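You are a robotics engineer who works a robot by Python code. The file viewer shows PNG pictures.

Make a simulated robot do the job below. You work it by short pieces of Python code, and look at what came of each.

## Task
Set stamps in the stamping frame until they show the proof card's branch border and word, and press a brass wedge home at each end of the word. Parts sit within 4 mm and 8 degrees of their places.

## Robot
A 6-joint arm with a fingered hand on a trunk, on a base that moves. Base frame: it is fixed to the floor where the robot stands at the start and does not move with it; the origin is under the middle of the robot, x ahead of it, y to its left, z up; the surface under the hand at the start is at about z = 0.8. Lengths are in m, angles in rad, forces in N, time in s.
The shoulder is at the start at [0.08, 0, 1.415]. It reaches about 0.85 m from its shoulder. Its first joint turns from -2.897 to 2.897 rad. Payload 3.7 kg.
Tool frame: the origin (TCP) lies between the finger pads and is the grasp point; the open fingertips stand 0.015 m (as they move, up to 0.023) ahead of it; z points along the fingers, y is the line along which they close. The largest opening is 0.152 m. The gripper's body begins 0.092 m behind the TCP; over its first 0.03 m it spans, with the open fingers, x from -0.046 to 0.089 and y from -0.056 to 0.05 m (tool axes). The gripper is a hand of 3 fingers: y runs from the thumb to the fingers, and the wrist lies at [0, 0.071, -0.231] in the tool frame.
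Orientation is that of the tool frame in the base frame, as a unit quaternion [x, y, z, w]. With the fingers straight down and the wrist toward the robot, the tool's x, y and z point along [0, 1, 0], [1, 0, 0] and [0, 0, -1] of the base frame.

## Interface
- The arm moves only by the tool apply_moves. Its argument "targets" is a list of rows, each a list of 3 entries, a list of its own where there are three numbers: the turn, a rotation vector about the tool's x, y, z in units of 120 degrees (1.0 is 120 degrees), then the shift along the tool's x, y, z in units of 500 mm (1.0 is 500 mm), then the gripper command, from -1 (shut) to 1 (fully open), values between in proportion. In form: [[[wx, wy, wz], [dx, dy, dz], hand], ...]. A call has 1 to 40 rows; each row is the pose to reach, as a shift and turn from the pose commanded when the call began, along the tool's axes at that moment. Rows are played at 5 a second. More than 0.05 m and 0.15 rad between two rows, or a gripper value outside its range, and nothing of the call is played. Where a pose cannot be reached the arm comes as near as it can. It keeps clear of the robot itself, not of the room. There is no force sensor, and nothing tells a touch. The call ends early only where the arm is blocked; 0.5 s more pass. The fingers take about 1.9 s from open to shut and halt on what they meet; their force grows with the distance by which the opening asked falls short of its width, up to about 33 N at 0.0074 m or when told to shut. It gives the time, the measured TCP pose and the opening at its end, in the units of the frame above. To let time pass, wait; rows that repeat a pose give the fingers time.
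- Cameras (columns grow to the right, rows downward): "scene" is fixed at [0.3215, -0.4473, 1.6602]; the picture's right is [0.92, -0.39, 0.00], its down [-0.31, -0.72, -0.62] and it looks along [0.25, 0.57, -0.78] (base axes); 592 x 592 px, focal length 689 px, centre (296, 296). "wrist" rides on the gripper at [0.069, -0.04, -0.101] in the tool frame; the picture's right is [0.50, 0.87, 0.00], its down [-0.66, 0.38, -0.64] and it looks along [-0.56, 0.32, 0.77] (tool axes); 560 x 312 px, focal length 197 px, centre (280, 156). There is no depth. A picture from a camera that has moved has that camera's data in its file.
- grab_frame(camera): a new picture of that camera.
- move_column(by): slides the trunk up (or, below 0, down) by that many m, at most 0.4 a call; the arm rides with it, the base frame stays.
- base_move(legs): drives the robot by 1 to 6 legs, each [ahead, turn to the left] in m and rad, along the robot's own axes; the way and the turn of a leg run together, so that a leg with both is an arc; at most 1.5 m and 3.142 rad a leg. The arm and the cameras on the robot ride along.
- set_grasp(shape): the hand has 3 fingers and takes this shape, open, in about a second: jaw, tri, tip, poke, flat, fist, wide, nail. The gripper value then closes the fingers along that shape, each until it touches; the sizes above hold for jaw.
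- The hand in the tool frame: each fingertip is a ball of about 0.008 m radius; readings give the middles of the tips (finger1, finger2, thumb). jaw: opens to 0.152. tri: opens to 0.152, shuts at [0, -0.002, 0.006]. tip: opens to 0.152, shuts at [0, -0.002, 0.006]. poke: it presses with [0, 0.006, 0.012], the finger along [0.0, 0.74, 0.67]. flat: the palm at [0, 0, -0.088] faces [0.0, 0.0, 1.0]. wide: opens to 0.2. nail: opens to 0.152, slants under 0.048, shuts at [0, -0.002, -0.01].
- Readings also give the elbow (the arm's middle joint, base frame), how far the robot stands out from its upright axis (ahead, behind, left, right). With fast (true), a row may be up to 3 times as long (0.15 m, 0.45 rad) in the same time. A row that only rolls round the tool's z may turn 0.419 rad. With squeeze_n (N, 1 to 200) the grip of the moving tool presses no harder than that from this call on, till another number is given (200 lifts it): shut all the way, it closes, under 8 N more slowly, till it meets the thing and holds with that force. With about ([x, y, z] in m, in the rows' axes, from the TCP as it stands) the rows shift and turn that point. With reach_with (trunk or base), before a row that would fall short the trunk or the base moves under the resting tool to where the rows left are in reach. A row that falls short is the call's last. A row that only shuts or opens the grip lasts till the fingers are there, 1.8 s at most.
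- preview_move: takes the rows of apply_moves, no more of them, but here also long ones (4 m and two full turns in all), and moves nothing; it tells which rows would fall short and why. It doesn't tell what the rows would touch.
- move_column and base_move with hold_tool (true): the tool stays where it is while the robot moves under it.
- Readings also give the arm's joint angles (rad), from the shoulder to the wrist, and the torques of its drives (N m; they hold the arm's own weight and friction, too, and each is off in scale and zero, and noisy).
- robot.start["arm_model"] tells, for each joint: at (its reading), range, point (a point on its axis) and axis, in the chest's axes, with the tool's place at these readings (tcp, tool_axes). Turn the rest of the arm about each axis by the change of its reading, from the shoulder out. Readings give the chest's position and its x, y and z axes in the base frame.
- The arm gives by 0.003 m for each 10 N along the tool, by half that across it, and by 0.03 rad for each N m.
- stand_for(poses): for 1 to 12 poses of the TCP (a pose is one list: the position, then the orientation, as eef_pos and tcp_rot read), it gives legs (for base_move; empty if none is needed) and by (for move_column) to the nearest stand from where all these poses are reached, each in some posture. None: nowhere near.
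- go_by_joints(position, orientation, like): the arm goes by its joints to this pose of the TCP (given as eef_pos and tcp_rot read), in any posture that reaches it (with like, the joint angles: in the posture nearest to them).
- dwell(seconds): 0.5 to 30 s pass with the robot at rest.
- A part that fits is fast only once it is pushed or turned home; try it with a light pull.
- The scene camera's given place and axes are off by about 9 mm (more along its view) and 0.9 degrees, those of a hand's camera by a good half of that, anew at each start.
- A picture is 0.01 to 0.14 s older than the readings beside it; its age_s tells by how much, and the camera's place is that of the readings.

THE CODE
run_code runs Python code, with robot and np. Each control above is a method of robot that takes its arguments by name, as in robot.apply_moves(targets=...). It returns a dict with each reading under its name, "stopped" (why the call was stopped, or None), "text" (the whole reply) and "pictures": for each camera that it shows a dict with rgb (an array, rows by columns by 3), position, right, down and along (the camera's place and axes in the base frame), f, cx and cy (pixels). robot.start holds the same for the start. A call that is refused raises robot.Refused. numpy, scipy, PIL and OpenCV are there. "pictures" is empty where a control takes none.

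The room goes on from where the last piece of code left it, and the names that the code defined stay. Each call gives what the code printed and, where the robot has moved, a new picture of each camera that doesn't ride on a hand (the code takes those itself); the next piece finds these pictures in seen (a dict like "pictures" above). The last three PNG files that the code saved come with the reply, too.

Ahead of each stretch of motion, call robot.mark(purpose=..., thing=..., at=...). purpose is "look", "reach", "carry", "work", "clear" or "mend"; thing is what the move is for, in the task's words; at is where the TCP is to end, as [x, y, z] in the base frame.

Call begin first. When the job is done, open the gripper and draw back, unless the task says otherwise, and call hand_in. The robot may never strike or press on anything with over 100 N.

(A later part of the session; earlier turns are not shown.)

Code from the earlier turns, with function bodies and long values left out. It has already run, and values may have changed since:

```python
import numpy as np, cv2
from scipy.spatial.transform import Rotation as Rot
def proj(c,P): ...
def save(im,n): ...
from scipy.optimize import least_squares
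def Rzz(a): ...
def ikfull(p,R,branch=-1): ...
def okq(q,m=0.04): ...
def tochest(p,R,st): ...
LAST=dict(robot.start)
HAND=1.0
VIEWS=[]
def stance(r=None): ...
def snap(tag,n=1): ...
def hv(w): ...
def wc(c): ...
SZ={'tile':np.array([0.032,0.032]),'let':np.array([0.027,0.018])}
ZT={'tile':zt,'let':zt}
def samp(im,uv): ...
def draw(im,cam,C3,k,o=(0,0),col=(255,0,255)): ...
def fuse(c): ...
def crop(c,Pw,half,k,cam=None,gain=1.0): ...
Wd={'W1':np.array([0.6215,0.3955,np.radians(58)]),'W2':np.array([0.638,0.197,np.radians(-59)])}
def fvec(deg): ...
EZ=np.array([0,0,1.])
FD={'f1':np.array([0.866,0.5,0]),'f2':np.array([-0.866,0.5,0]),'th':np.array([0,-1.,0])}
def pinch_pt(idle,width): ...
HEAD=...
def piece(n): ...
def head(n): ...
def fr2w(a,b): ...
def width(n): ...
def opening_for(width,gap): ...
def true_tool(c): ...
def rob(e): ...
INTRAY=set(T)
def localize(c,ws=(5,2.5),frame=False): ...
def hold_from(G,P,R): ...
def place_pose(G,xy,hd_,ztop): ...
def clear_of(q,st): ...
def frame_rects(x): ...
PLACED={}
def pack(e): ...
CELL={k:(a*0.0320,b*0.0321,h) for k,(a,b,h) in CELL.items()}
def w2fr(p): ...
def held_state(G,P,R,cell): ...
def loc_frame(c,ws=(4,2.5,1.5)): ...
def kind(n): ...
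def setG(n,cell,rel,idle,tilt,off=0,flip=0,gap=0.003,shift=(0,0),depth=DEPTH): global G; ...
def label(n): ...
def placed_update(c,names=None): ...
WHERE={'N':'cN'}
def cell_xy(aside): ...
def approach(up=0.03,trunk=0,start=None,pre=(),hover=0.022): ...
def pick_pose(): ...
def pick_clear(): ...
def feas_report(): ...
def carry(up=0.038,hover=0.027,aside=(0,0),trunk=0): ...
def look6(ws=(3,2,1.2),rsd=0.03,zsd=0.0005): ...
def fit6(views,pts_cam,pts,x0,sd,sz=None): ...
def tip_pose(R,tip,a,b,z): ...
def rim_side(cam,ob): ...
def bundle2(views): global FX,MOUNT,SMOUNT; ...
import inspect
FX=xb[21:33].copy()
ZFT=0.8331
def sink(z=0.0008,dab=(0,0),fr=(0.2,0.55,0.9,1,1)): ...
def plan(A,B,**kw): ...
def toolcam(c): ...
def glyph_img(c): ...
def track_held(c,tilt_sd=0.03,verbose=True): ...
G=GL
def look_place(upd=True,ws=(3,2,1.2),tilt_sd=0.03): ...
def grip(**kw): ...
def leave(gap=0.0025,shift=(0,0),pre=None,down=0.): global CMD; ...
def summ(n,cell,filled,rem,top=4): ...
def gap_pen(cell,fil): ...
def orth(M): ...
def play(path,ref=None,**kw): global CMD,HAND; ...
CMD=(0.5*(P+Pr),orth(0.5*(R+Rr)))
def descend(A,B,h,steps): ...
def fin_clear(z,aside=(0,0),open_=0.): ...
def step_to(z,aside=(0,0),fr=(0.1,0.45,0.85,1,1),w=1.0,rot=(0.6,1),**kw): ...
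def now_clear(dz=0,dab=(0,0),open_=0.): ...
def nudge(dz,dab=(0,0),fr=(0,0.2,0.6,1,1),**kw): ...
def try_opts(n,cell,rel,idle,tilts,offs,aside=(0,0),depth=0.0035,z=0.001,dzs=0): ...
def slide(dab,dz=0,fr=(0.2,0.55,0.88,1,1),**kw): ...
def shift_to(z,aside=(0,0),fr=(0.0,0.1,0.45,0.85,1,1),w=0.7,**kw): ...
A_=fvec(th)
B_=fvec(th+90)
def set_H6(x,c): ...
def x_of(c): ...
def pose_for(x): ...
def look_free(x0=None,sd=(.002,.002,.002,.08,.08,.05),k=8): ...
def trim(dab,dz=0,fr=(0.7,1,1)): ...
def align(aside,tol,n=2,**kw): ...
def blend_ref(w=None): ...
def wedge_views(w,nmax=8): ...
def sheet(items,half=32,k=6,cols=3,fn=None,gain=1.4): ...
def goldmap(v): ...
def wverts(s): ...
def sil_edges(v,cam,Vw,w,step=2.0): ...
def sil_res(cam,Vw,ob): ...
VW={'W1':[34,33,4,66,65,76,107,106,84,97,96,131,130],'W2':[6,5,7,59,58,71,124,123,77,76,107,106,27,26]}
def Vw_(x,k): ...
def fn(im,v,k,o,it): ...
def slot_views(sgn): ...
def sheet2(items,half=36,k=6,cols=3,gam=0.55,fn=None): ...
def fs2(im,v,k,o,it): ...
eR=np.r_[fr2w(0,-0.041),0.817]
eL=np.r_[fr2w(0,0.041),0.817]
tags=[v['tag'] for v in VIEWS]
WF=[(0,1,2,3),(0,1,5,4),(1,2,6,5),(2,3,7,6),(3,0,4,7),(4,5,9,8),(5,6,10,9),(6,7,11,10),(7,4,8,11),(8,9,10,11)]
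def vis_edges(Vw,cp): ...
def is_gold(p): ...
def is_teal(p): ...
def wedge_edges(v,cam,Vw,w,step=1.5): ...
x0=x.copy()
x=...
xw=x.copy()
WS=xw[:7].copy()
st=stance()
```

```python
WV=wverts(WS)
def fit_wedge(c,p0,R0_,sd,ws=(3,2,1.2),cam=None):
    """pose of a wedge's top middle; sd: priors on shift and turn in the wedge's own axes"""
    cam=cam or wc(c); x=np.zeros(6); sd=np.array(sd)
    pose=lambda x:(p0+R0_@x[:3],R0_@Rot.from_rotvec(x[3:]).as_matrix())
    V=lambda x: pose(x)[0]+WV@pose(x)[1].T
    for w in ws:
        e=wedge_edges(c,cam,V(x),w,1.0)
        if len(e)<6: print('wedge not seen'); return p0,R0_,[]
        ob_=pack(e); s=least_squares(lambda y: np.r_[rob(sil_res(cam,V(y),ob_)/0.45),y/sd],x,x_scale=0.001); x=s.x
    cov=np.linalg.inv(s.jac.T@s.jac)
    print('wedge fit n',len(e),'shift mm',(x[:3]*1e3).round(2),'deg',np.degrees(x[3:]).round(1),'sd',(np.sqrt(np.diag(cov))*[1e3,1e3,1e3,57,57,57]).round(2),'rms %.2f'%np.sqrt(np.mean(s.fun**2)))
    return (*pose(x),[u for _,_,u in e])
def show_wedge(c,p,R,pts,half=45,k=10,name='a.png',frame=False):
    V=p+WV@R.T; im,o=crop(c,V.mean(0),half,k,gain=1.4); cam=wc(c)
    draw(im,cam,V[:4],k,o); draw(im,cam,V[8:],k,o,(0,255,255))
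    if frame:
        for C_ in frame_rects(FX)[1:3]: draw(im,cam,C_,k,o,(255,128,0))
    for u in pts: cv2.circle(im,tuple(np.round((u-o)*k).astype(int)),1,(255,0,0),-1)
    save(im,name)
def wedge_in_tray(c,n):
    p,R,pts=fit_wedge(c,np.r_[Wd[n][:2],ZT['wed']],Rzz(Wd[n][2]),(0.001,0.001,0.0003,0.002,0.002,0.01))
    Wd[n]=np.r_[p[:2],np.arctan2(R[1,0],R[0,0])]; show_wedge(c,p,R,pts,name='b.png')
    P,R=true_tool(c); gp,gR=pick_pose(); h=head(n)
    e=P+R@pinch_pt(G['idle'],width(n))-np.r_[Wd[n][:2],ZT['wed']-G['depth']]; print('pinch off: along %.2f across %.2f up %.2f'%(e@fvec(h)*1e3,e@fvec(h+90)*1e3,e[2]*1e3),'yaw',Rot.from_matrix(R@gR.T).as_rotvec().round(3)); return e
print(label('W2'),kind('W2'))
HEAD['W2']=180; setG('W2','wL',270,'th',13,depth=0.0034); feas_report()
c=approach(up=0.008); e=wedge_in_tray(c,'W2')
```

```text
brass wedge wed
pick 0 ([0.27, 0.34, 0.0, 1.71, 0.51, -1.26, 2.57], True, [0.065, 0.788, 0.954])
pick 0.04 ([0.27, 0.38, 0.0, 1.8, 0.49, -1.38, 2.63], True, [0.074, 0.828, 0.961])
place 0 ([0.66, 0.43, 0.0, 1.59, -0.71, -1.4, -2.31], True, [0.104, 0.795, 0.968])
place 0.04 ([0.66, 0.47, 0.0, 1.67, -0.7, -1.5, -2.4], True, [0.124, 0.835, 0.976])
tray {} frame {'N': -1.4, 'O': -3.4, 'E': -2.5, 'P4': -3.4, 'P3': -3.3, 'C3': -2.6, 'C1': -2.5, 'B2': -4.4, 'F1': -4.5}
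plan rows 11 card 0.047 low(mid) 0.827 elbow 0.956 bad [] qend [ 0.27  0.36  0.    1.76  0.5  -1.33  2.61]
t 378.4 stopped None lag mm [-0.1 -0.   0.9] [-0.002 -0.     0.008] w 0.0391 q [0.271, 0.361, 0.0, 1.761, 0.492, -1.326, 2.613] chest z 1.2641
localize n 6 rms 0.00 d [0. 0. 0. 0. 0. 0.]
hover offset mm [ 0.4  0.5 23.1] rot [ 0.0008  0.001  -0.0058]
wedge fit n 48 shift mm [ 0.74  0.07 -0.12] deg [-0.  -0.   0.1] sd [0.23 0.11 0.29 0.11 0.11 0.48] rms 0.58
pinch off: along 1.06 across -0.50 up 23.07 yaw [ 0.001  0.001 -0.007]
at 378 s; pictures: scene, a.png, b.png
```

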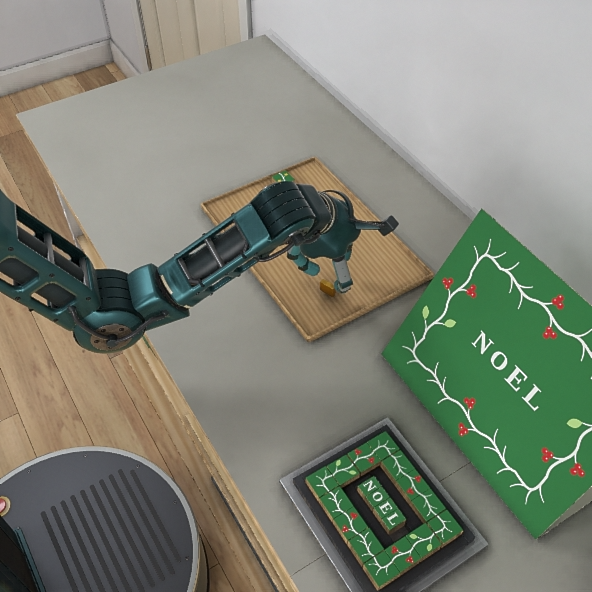

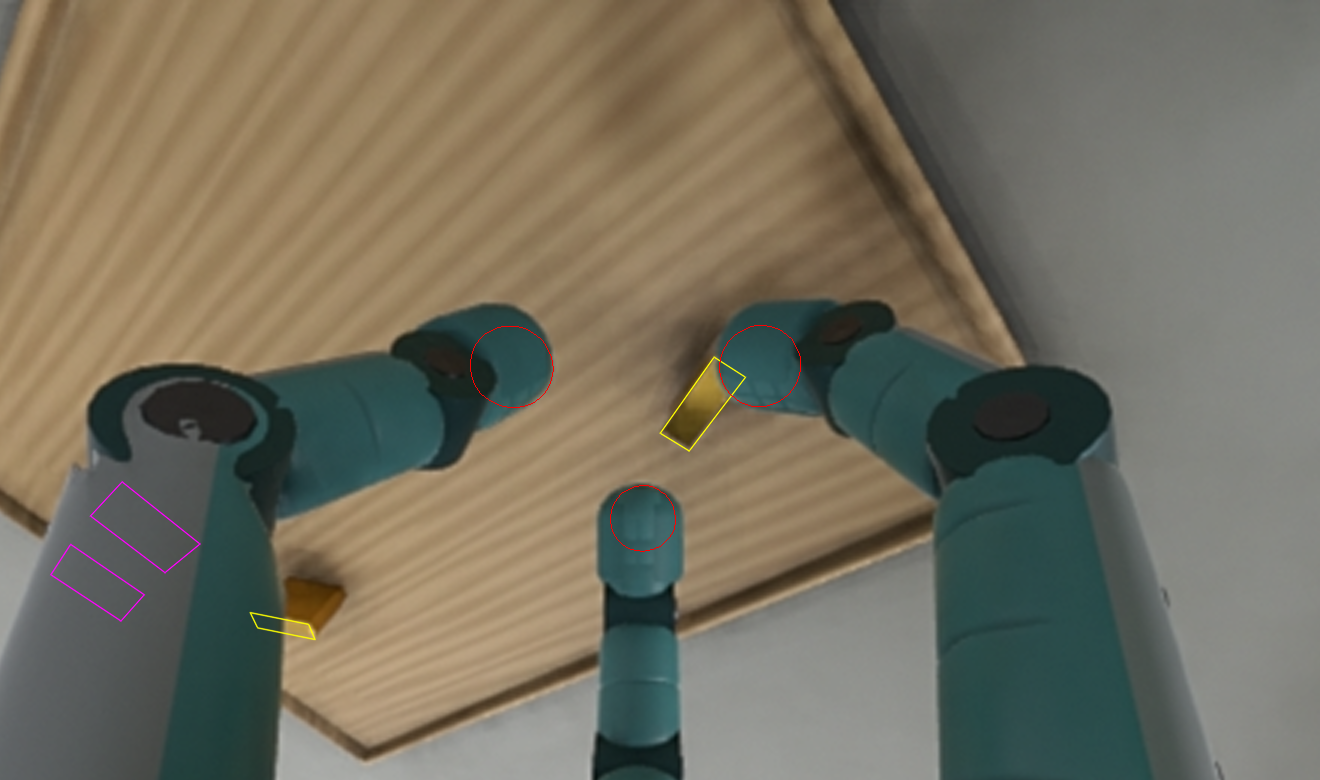

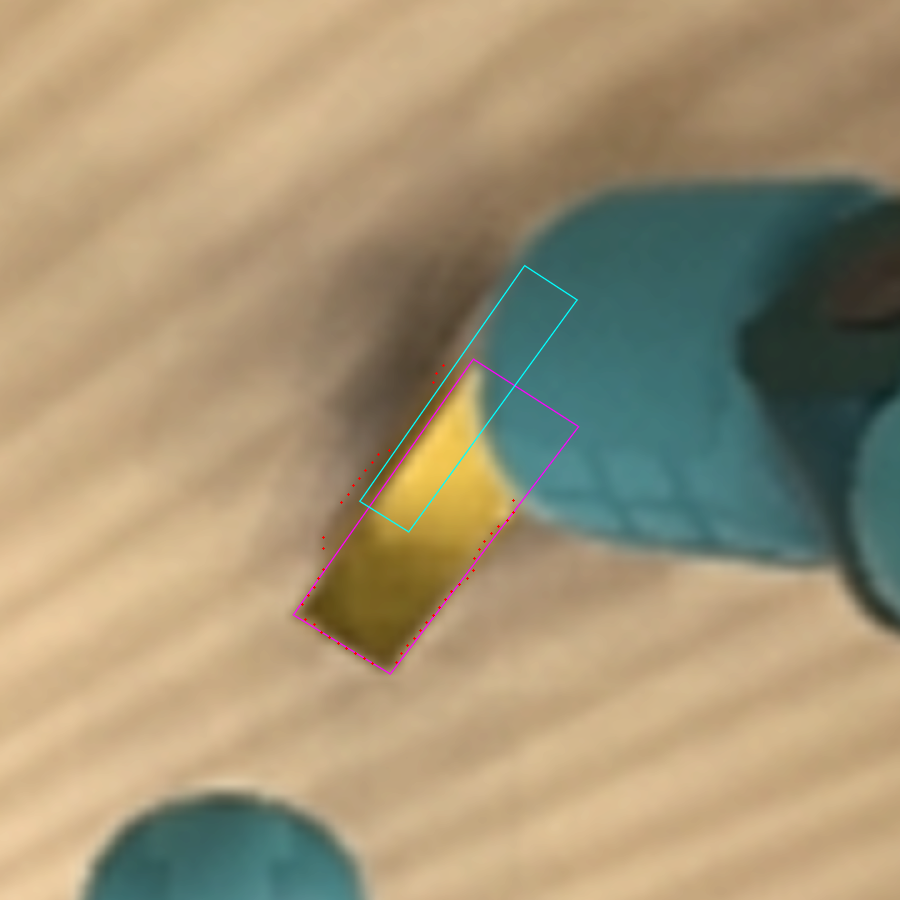

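```python
def down_open():
    P,R=true_tool(VIEWS[-1]); gp,gR=pick_pose()
    r=play(descend((P,R),(gp,gR),HAND,(0.8,0.45,0.15,0.02,0)),ref=blend_ref(0.6))
    c=fuse(snap(G['n']+' around',2)); localize(c); return c,wedge_in_tray(c,G['n'])
c,e=down_open()
```

```text
t 379.9 stopped None lag mm [-0.  -1.   0.7] [ 0.002 -0.001  0.001] w 0.0391 q [0.281, 0.337, 0.0, 1.703, 0.517, -1.264, 2.559] chest z 1.2641
localize n 26 rms 0.19 d [ 0.      0.0001 -0.     -0.0003 -0.0002 -0.0001]
wedge fit n 59 shift mm [-0.35  0.06 -0.09] deg [-0.   0.   0.3] sd [0.17 0.09 0.29 0.11 0.11 0.41] rms 0.61
pinch off: along -1.53 across 1.16 up 0.27 yaw [ 0.002  0.    -0.003]
at 380 s; pictures: scene, b.png
```

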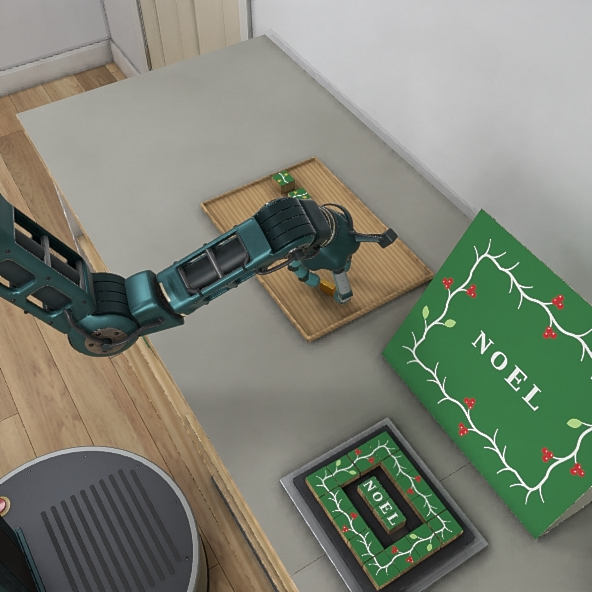

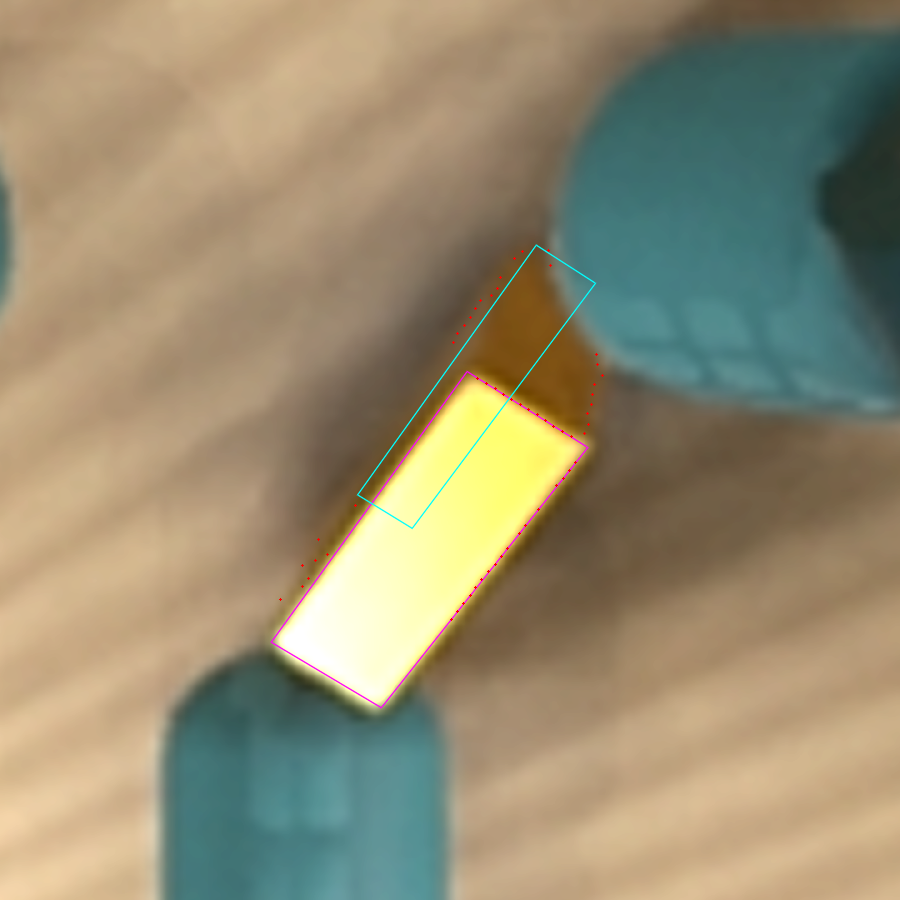

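```python
def close_on(e,across0=0.0003,k=0.85,sq=0.003,squeeze_n=13):
    n=G['n']; h=head(n); d=-k*((e@fvec(h))*fvec(h)+(e@fvec(h+90)-across0)*fvec(h+90)); p,R=CMD; hg=hv(opening_for(width(n),0)-sq)
    rows=[(p+d,R,HAND),(p+d,R,HAND)] if np.linalg.norm(d)>0.0005 else []
    if not rows: d=0*d
    r=play(rows+[(p+d,R,hg),(p+d,R,hg),(p+d,R,hg)],squeeze_n=squeeze_n); print(r['fingertips'])
    c=fuse(snap(n+' grip',2)); P,R=localize(c); G['pv']=pinch_pt(G['idle'],width(n))
    p_,R_,pts=fit_wedge(c,np.r_[Wd[n][:2],ZT['wed']],Rzz(np.radians(h)),(0.001,0.001,0.0003,0.06,0.01,0.04))
    G['H']=(R.T@(p_-P),R.T@R_); print('pinch in wedge axes mm',((R_.T@(P+R@G['pv']-p_))*1e3).round(1)); show_wedge(c,p_,R_,pts,name='b.png'); return c
c=close_on(e)
```

```text
t 381.2 stopped None lag mm [ 1.3 -1.2 -0.2] [ 0.002 -0.001  0.001] w 0.0284 q [0.278, 0.339, 0.0, 1.702, 0.515, -1.26, 2.56] chest z 1.2641
[[0.0201, 0.0124, 0.007], [-0.0207, 0.0118, 0.0055], [-0.001, -0.023, 0.0058]]
localize n 38 rms 0.30 d [-0.      0.0004 -0.0001 -0.001  -0.0005 -0.0008]
wedge fit n 52 shift mm [-0.51 -0.85 -0.06] deg [0.8 0.1 0.1] sd [0.54 0.1  0.3  0.42 0.56 0.43] rms 0.29
pinch in wedge axes mm [-0.1  0.4 -3.5]
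at 381 s; pictures: scene, b.png
```

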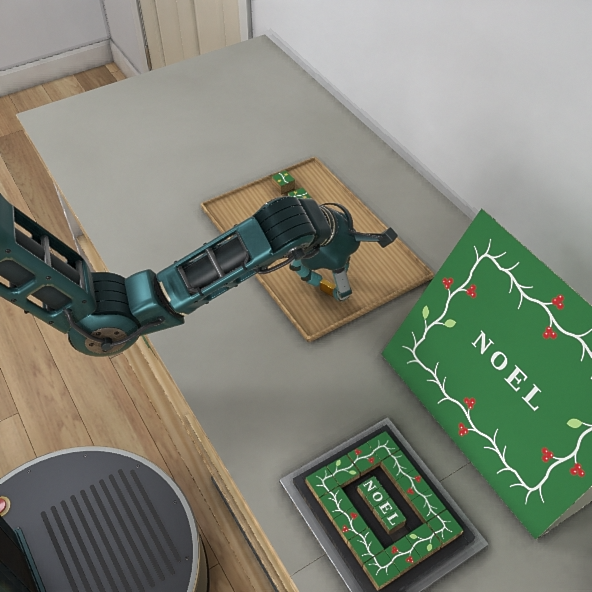

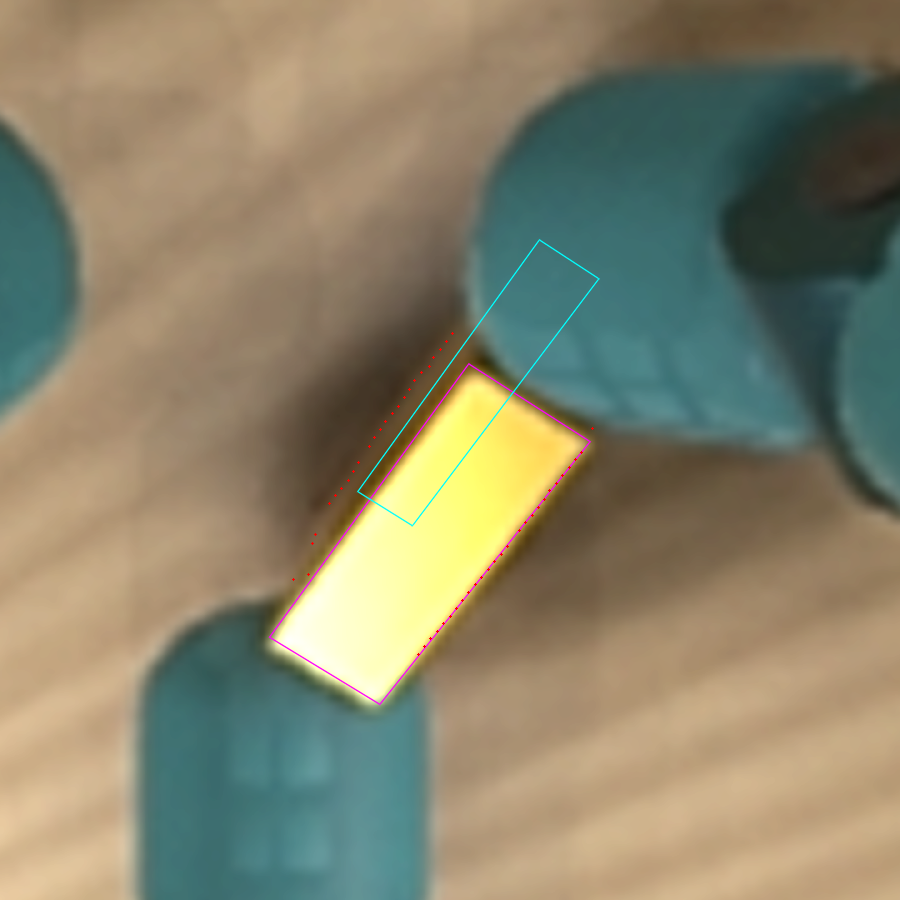

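```python
srcw=inspect.getsource(wedge_edges).replace("if not is_gold(ci): continue","top=i<4 and j<4\n                if not(is_gold(ci) or top and ci[0]>200 and ci[0]>=ci[1]-3 and ci[1]>=ci[2]-3 and ci.sum()>co.sum()): continue").replace("is_teal(co) and not v.get('tealok')","is_teal(co) and not top").replace("if not sil and (not is_gold(co) or","if not sil and (not(is_gold(co) or is_teal(co)) or")
exec(srcw)
def look_wedge(sd=(0.0008,0.001,0.0003,0.06,0.012,0.03),upd=False):
    c=fuse(snap(G['n']+' place',3)); P,R=loc_frame(c); p_,R_=G['H']
    p,Rw,pts=fit_wedge(c,P+R@p_,R@R_,sd,ws=(2.5,1.5,1.2)); G['H']=(R.T@(p-P),R.T@Rw); held_state(G,P,R,G['cell'])
    if upd: placed_update(c,list('NOEL')); print([(n,(w2fr(PLACED[n])*1e3).round(1).tolist()) for n in 'NOEL'])
    show_wedge(c,p,Rw,pts,half=50,k=9,frame=True); return c
_look_tile=look_place
def look_place(upd=True,**kw): return look_wedge(upd=upd) if G['n'][0]=='W' else _look_tile(upd=upd,**kw)
P,R=true_tool(c); p_,R_,pts=fit_wedge(c,P+R@G['H'][0],R@G['H'][1],(0.001,0.001,0.0003,0.06,0.01,0.04),ws=(2,1.2)); G['H']=(R.T@(p_-P),R.T@R_); show_wedge(c,p_,R_,pts,name='b.png')
c=carry(hover=0.027,aside=(0,0.0012))
```

```text
wedge fit n 66 shift mm [ 0.34 -0.03  0.02] deg [ 0.1  0.  -0.1] sd [0.26 0.09 0.29 0.39 0.56 0.39] rms 0.30
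plan rows 40 card 0.043 low(mid) 0.826 elbow 0.946 bad [] qend [ 0.65  0.44  0.    1.66 -0.72 -1.46 -2.36]
plan rows 38 card 0.044 low(mid) 0.826 elbow 0.946 bad [] qend [ 0.65  0.44  0.    1.66 -0.72 -1.46 -2.36]
t 389.3 stopped None lag mm [0.8 0.4 1.6] [ 0.002 -0.002 -0.004] w 0.0286 q [0.649, 0.44, 0.0, 1.665, -0.714, -1.456, -2.365] chest z 1.2641
frame loc n 55 355 rms 0.23 d [ 0.0005 -0.0004 -0.0003  0.0002 -0.0005  0.0009]
wedge fit n 55 shift mm [-0.78  0.46 -0.1 ] deg [-4.   0.3 -1.6] sd [0.19 0.1  0.28 1.61 0.49 0.47] rms 0.41
stamp vs cell: top mm [-0.97  1.49] foot mm [-1.08  0.  ] ztop 0.8618 turn -1.39 lean 4.06
[('N', [-0.1, 27.3]), ('O', [0.0, 9.7]), ('E', [0.1, -7.0]), ('L', [0.1, -24.0])]
at 389 s; pictures: scene, b.png, a.png
```

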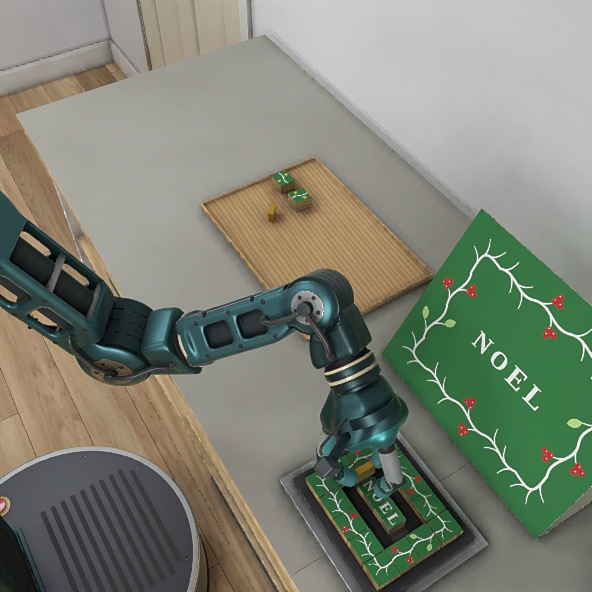

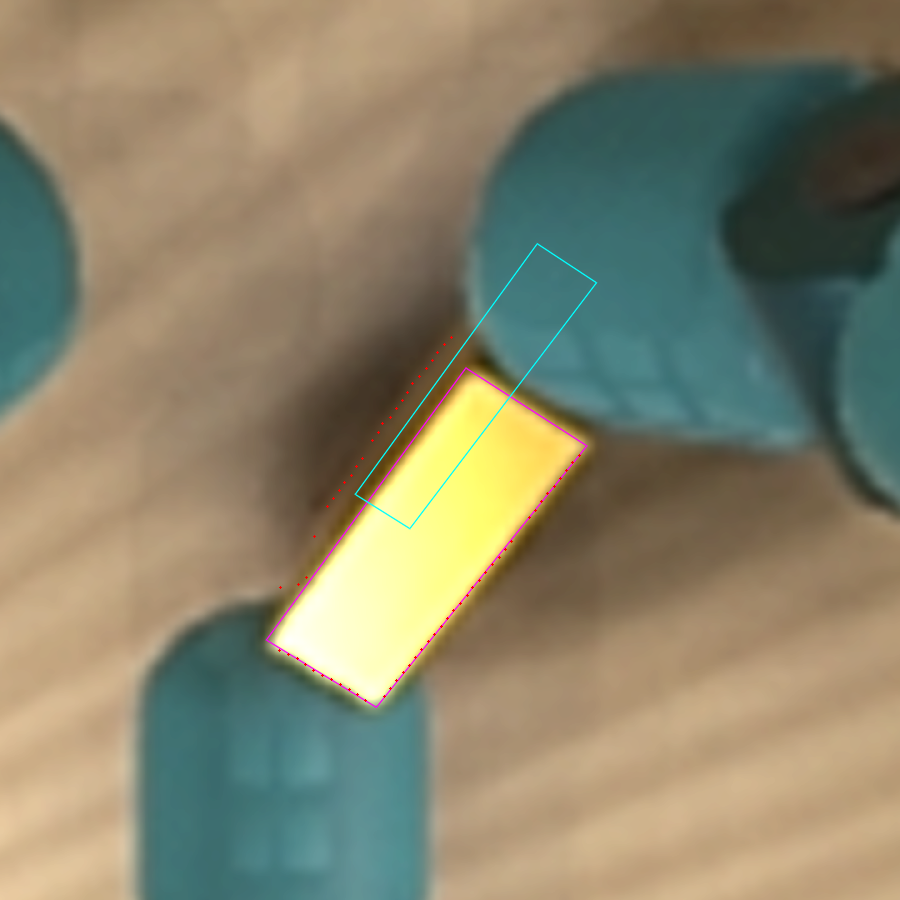

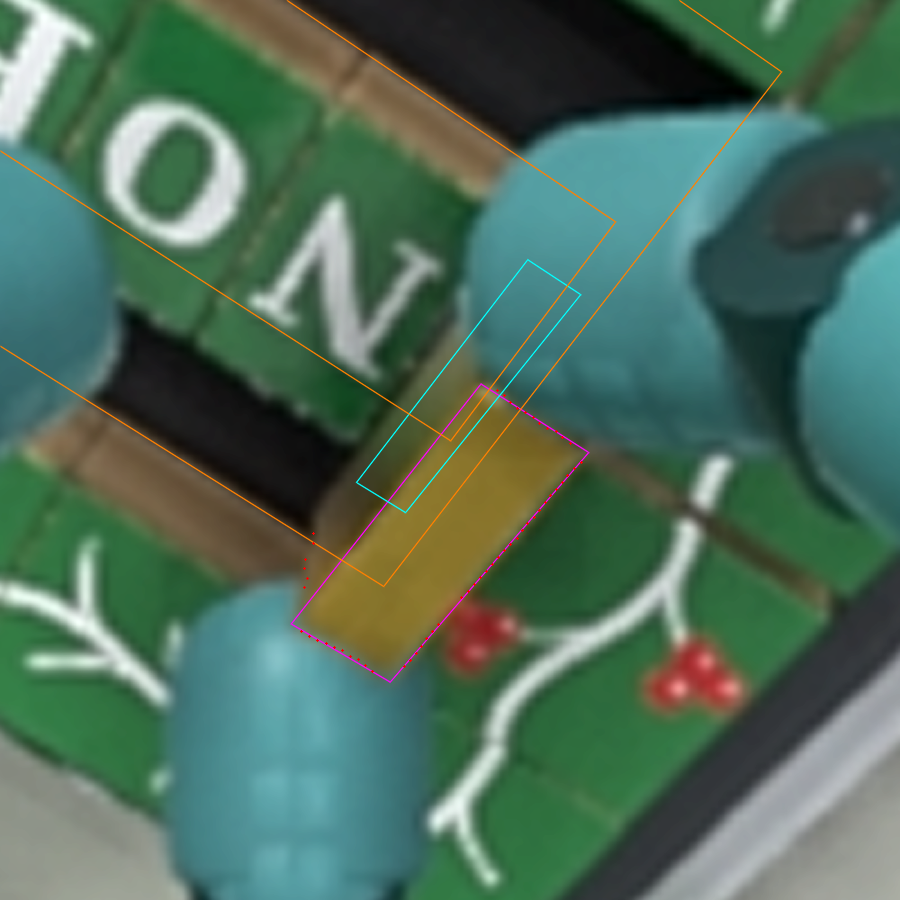

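```python
def wedge_debug(c,leans=(0,),half=30,k=14,gam=0.7):
    P,R=true_tool(c); p_,R_=G['H']; p=P+R@p_; Rw=R@R_; cam=wc(c); ims=[]
    for dl in leans:
        im,o=crop(c,p-0.008*EZ,half,k); im=(255*np.clip(im/180.,0,1)**gam).astype(np.uint8)
        if dl is not None:
            V=p+WV@(Rw@Rot.from_rotvec([np.radians(dl),0,0]).as_matrix()).T
            for i,j,s_ in vis_edges(V,cam['position']):
                q=(proj(cam,V[[i,j]])-o)*k; cv2.line(im,tuple(q[0].round().astype(int)),tuple(q[1].round().astype(int)),(255,0,255),1)
        ims.append(im)
    return np.hstack(ims)
save(wedge_debug(c,(None,0)),'a.png')
```

```text
at 389 s; pictures: a.png
```

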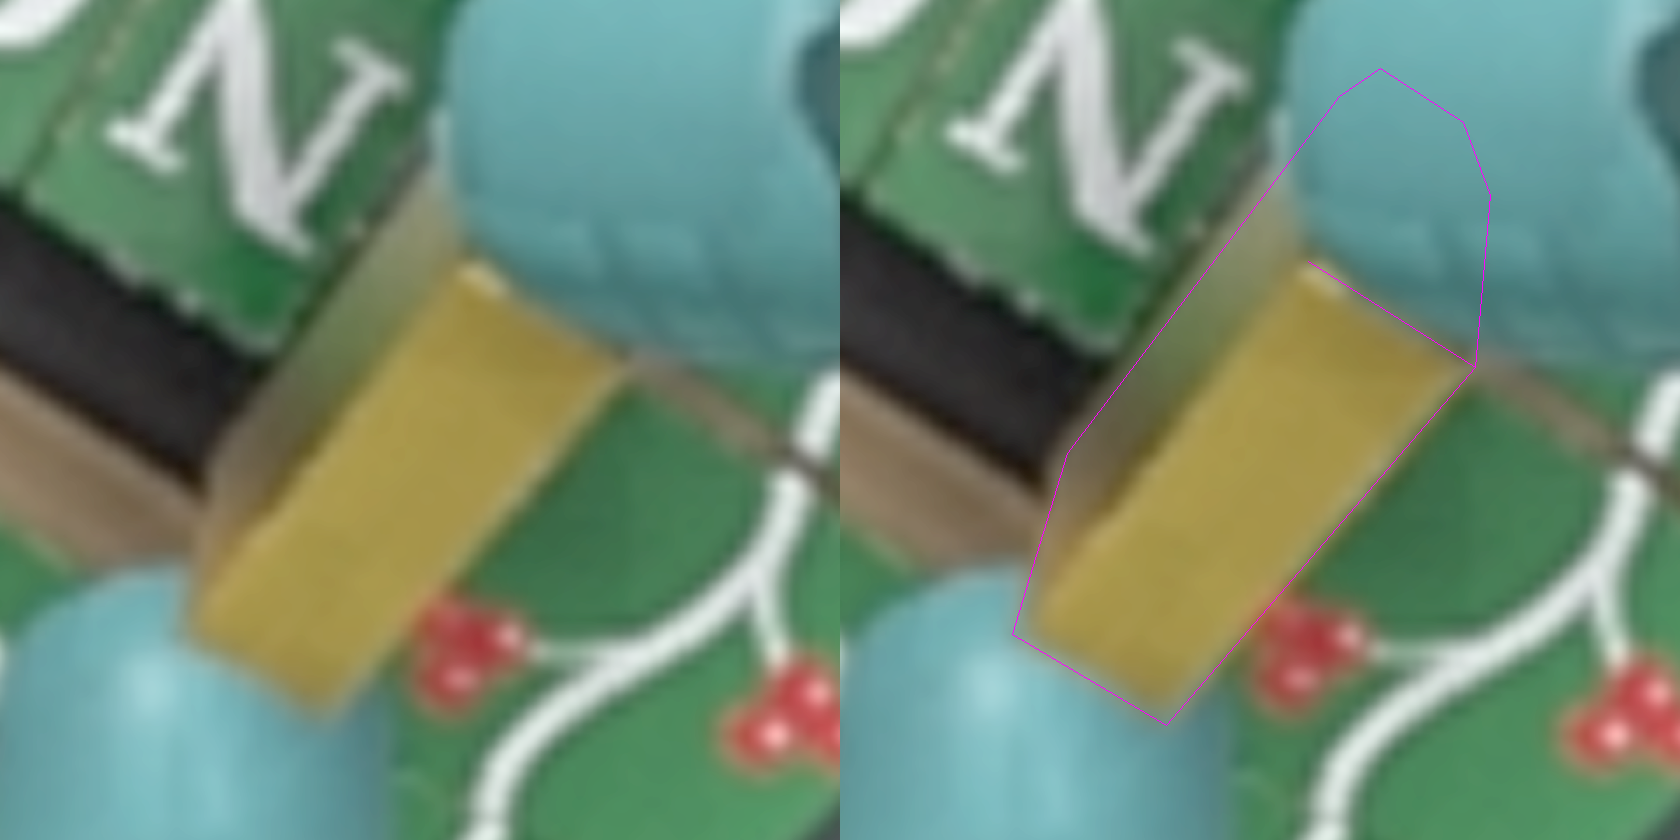

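```python
srcw2=srcw.replace("if not(is_gold(ci) or top and","if not(is_gold(ci) or sil and i>=4 and j>=4 and ci[0]>ci[2]*1.2 and ci[0]>0.8*ci[1] and ci.sum()>co.sum() or top and")
exec(srcw2)
p_,R_=G['H']; G['H']=(p_,R_@Rot.from_rotvec([np.radians(-2.5),0,0]).as_matrix())
P,R=true_tool(c); p,Rw,pts=fit_wedge(c,P+R@G['H'][0],R@G['H'][1],(0.0008,0.001,0.0003,0.06,0.012,0.03),ws=(1.5,1.2)); G['H']=(R.T@(p-P),R.T@Rw); held_state(G,P,R,'wL')
c=shift_to(0.0135,aside=(0,0.0022),fr=(0.0,0.15,0.5,0.85,1,1),w=0.5); save(wedge_debug(c,(None,0)),'b.png')
```

```text
wedge fit n 92 shift mm [-0.04  0.04 -0.01] deg [ 0.6  0.3 -0. ] sd [0.19 0.11 0.27 0.38 0.47 0.4 ] rms 0.34
stamp vs cell: top mm [-1.01  1.53] foot mm [-1.25 -0.66] ztop 0.8618 turn -1.47 lean 6.02
t 390.9 stopped None lag mm [ 0.2 -0.1 -0.4] [-0.001  0.001  0.001] w 0.0284 q [0.651, 0.419, 0.0, 1.637, -0.705, -1.407, -2.349] chest z 1.2641
torques [-0.57, 12.3, -0.7, 4.57, -0.48, 0.69, -0.2] tips [[0.02, 0.0109, 0.0057], [-0.02, 0.0117, 0.0058], [-0.001, -0.023, 0.0058]]
frame loc n 38 342 rms 0.25 d [-0.0002 -0.0008 -0.0005  0.0002 -0.0015  0.0008]
wedge fit n 77 shift mm [ 0.25 -0.    0.06] deg [0.  0.3 1. ] sd [0.19 0.11 0.27 0.42 0.48 0.42] rms 0.34
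stamp vs cell: top mm [0.1  2.08] foot mm [-0.2  -0.09] ztop 0.8462 turn 0.76 lean 5.99
at 391 s; pictures: scene, a.png, b.png
```

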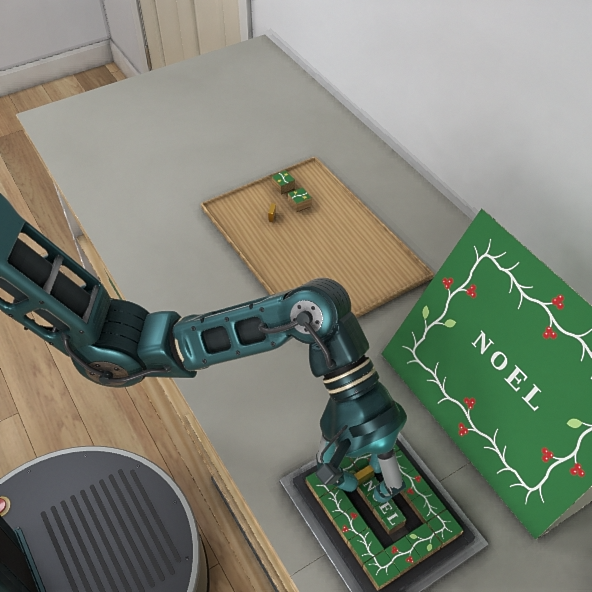

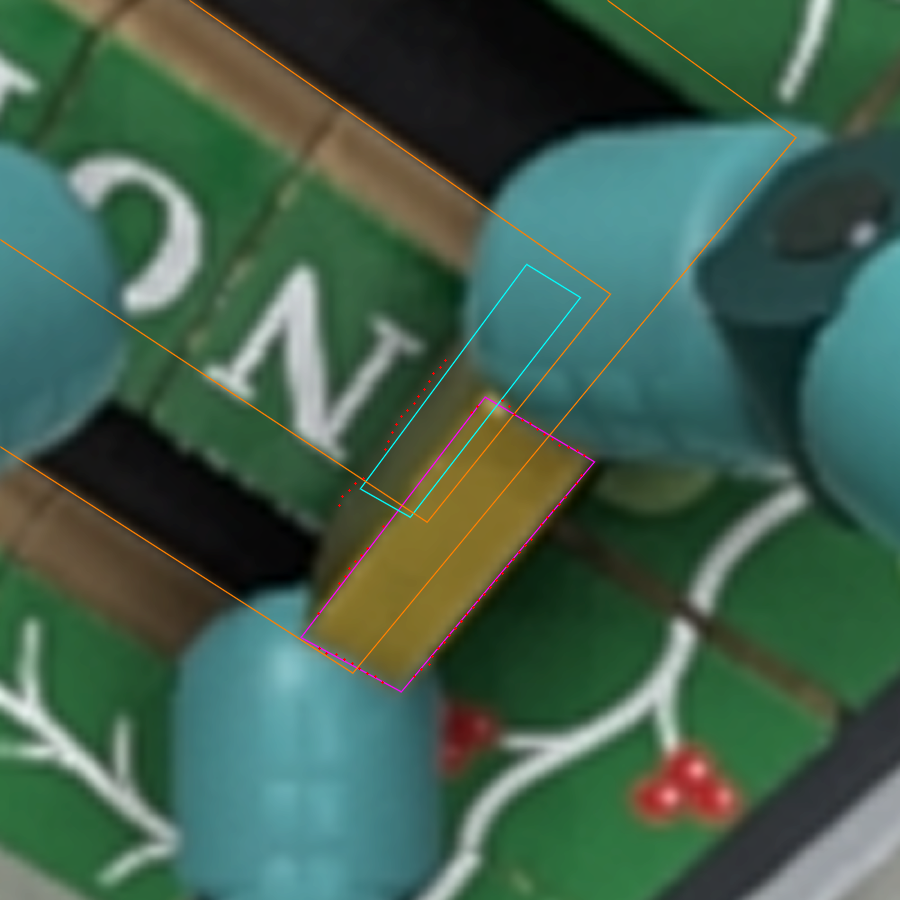

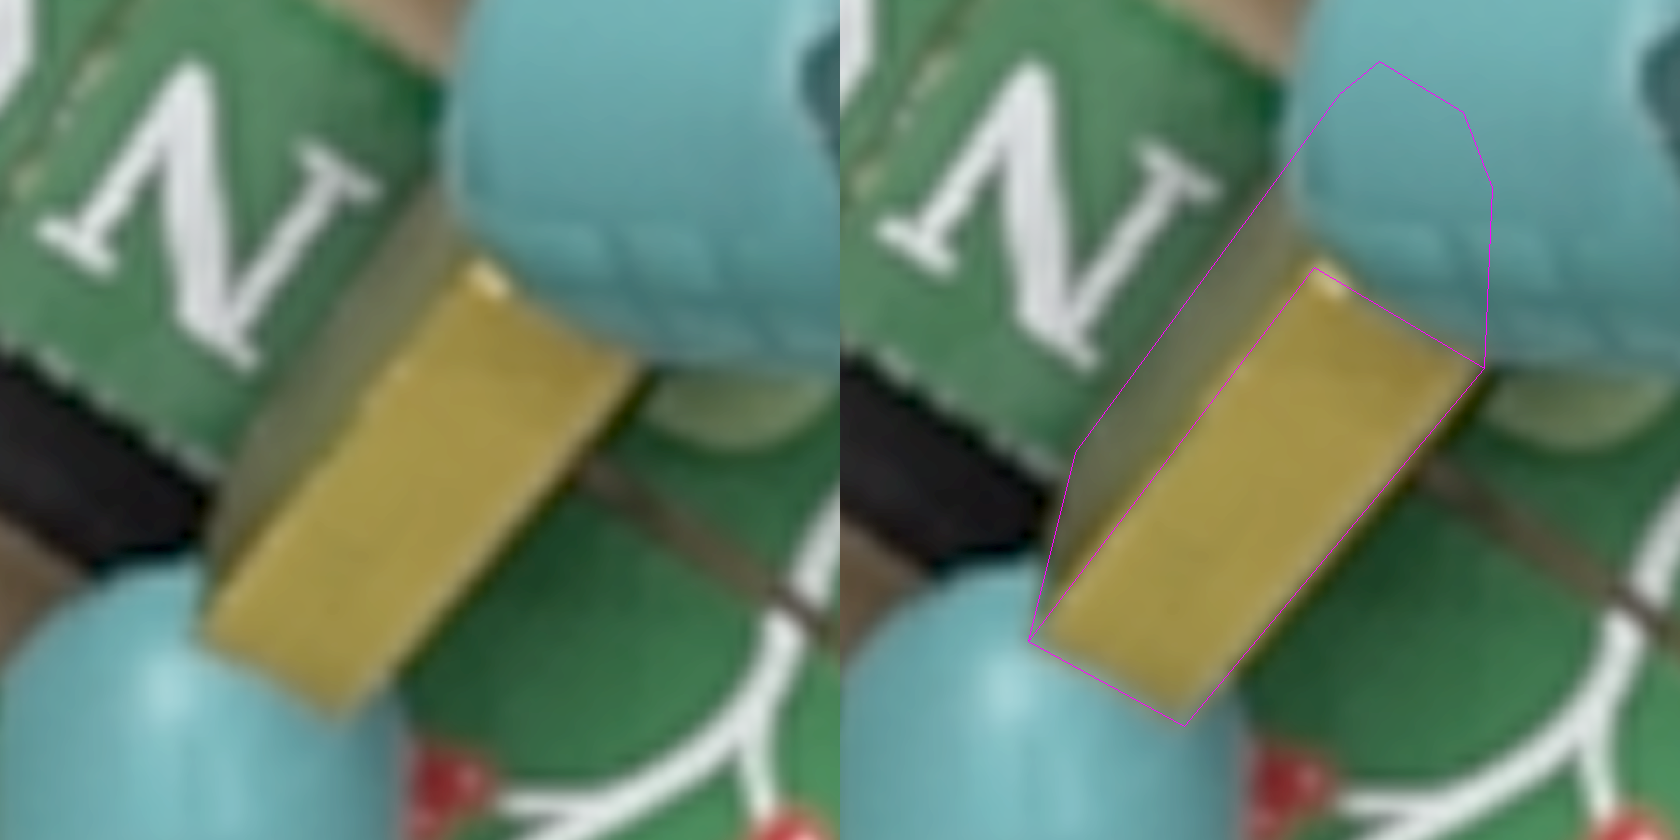

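```python
for dz in(-0.006,-0.007): print(now_clear(dz,(0,-0.002)),now_clear(dz,(0,-0.002),0.0015))
p,R=CMD; steps=[(0.0001,0,-0.0015),(0.0001,-0.0003,-0.004),(0.0001,-0.0012,-0.006),(0.0001,-0.002,-0.0066),(0.0001,-0.002,-0.0066)]
r=play([(p+a*A_+b*B_+z*EZ,R,HAND) for a,b,z in steps]); print(r['joint torques'],r['fingertips'])
c=look_wedge(sd=(0.0008,0.001,0.001,0.08,0.03,0.03),upd=True); print(now_clear(),now_clear(open_=0.0015)); save(wedge_debug(c,(None,0)),'b.png')
```

```text
{'N': 0.2, 'P4': 1.9, 'P3': 2.0, 'C1': 2.8, 'B2': -0.5, 'F1': 0.2} {'N': 1.8, 'P4': 0.7, 'P3': 0.8, 'C3': 2.0, 'C1': 1.7, 'B2': -1.2, 'F1': -0.6}
{'N': -0.1, 'O': 2.4, 'E': 2.8, 'P4': 1.2, 'P3': 1.3, 'C3': 2.3, 'C1': 2.0, 'B2': -1.1, 'F1': -0.3} {'N': 1.6, 'O': 2.8, 'E': 2.9, 'P4': -0.0, 'P3': 0.1, 'C3': 1.1, 'C1': 0.9, 'B2': -1.9, 'F1': -1.1}
t 392.0 stopped None lag mm [-0.7  0.8  1.2] [-0.    -0.001  0.003] w 0.0285 q [0.653, 0.412, 0.0, 1.625, -0.707, -1.389, -2.335] chest z 1.2641
[-0.8, 10.61, -0.77, 4.36, -0.36, 0.41, -0.26] [[0.02, 0.0109, 0.0057], [-0.02, 0.0117, 0.0058], [-0.001, -0.023, 0.0058]]
frame loc n 30 345 rms 0.25 d [ 0.0002 -0.0001  0.0002 -0.0012 -0.0004  0.0008]
wedge fit n 69 shift mm [ 0.02  0.03 -0.33] deg [3.4 0.8 0. ] sd [0.45 0.26 0.71 0.51 0.76 0.47] rms 0.33
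stamp vs cell: top mm [-0.41  1.56] foot mm [-0.98  0.64] ztop 0.8398 turn 0.71 lean 2.97
[('N', [-0.1, 26.8]), ('O', [0.0, 9.7]), ('E', [0.2, -7.0]), ('L', [0.1, -23.9])]
{'N': 1.6, 'P4': 1.5, 'P3': 2.4, 'C3': 2.3, 'C1': 2.8, 'B2': -1.5, 'F1': -1.0} {'P4': 0.3, 'P3': 1.2, 'C3': 1.1, 'C1': 1.6, 'B2': -2.2, 'F1': -1.7}
at 392 s; pictures: scene, a.png, b.png
```

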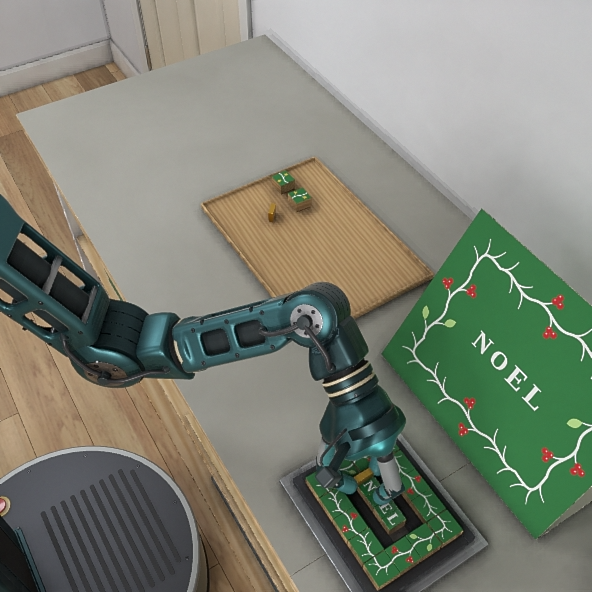

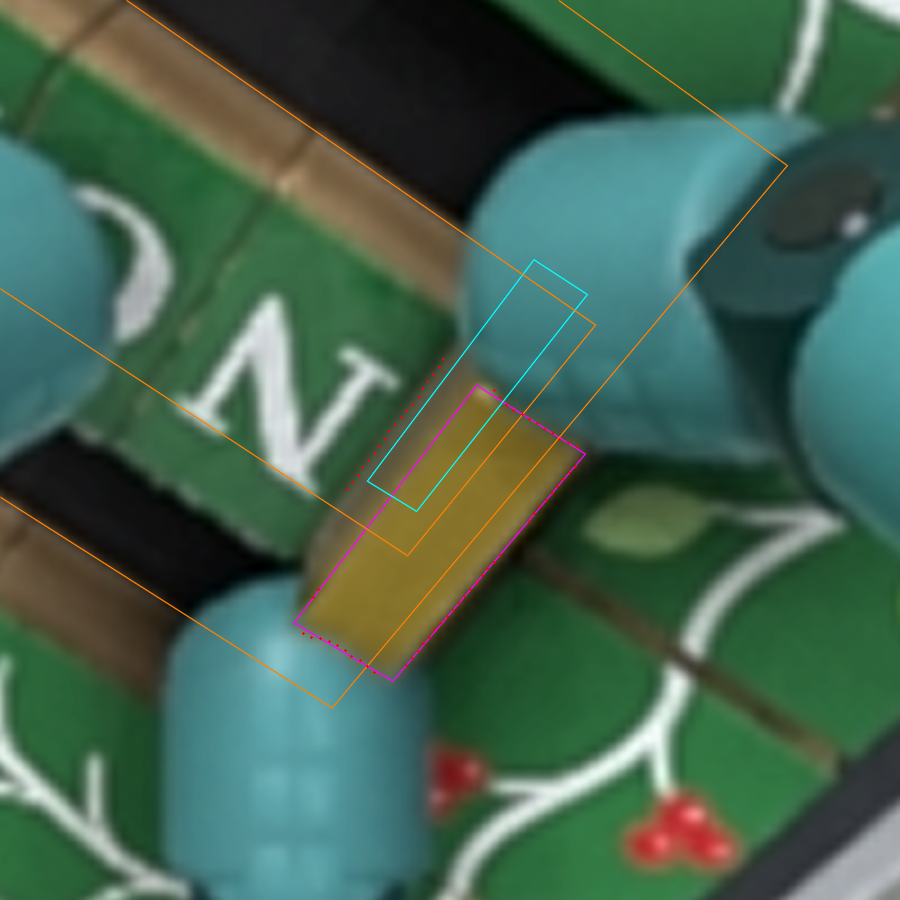

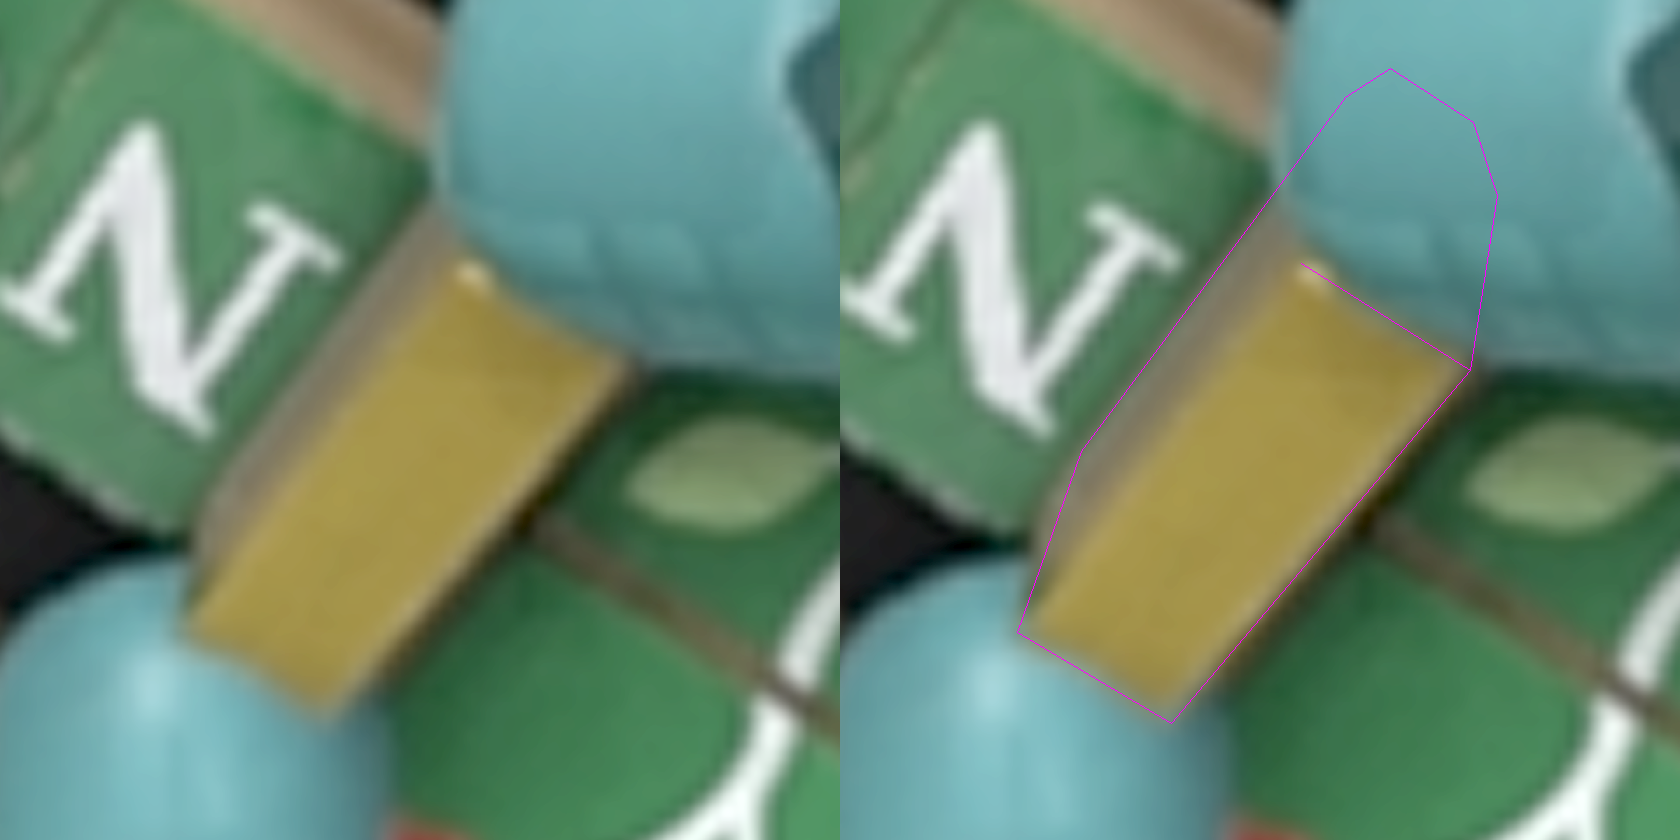

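```python
def wedge_seat(c,n,z0=None,b0=None):
    x0=np.r_[fr2w(0,CELL[WHERE[n]][1] if b0 is None else b0),z0 or ZFT]
    p,Rw,pts=fit_wedge(c,x0,Rzz(FX[2]),(0.0005,0.001,0.004,0.05,0.03,0.03),ws=(5,3,1.5,1.2))
    print(n,'top at',(w2fr(p)*1e3).round(2),'z %.4f'%p[2],'vs letters %.1f mm'%((p[2]-ZFT)*1e3),np.degrees(Rot.from_matrix(Rzz(-FX[2])@Rw).as_rotvec()).round(1))
    show_wedge(c,p,Rw,pts,half=50,k=9,frame=True); return p,Rw
c=leave(gap=0.0018,pre=(0.0002,-0.0008),shift=(0,-0.001))
p,Rw=wedge_seat(c,'W2',z0=0.835)
```

```text
t 394.2 stopped None lag mm [-1.3  1.  -0.5] [-0.    -0.001  0.   ] w 0.036 q [0.656, 0.433, 0.0, 1.663, -0.698, -1.433, -2.377] chest z 1.264
frame loc n 50 375 rms 0.27 d [ 0.0002  0.     -0.0005  0.0001 -0.0006 -0.    ]
wedge fit n 23 shift mm [-0.04  0.14 -1.87] deg [ 2.1  0.1 -0.9] sd [0.49 0.51 1.01 1.78 1.69 1.08] rms 0.59
W2 top at [-0.04 39.84] z 0.8331 vs letters 0.0 mm [ 2.1  0.1 -0.9]
at 394 s; pictures: scene, b.png, a.png
```

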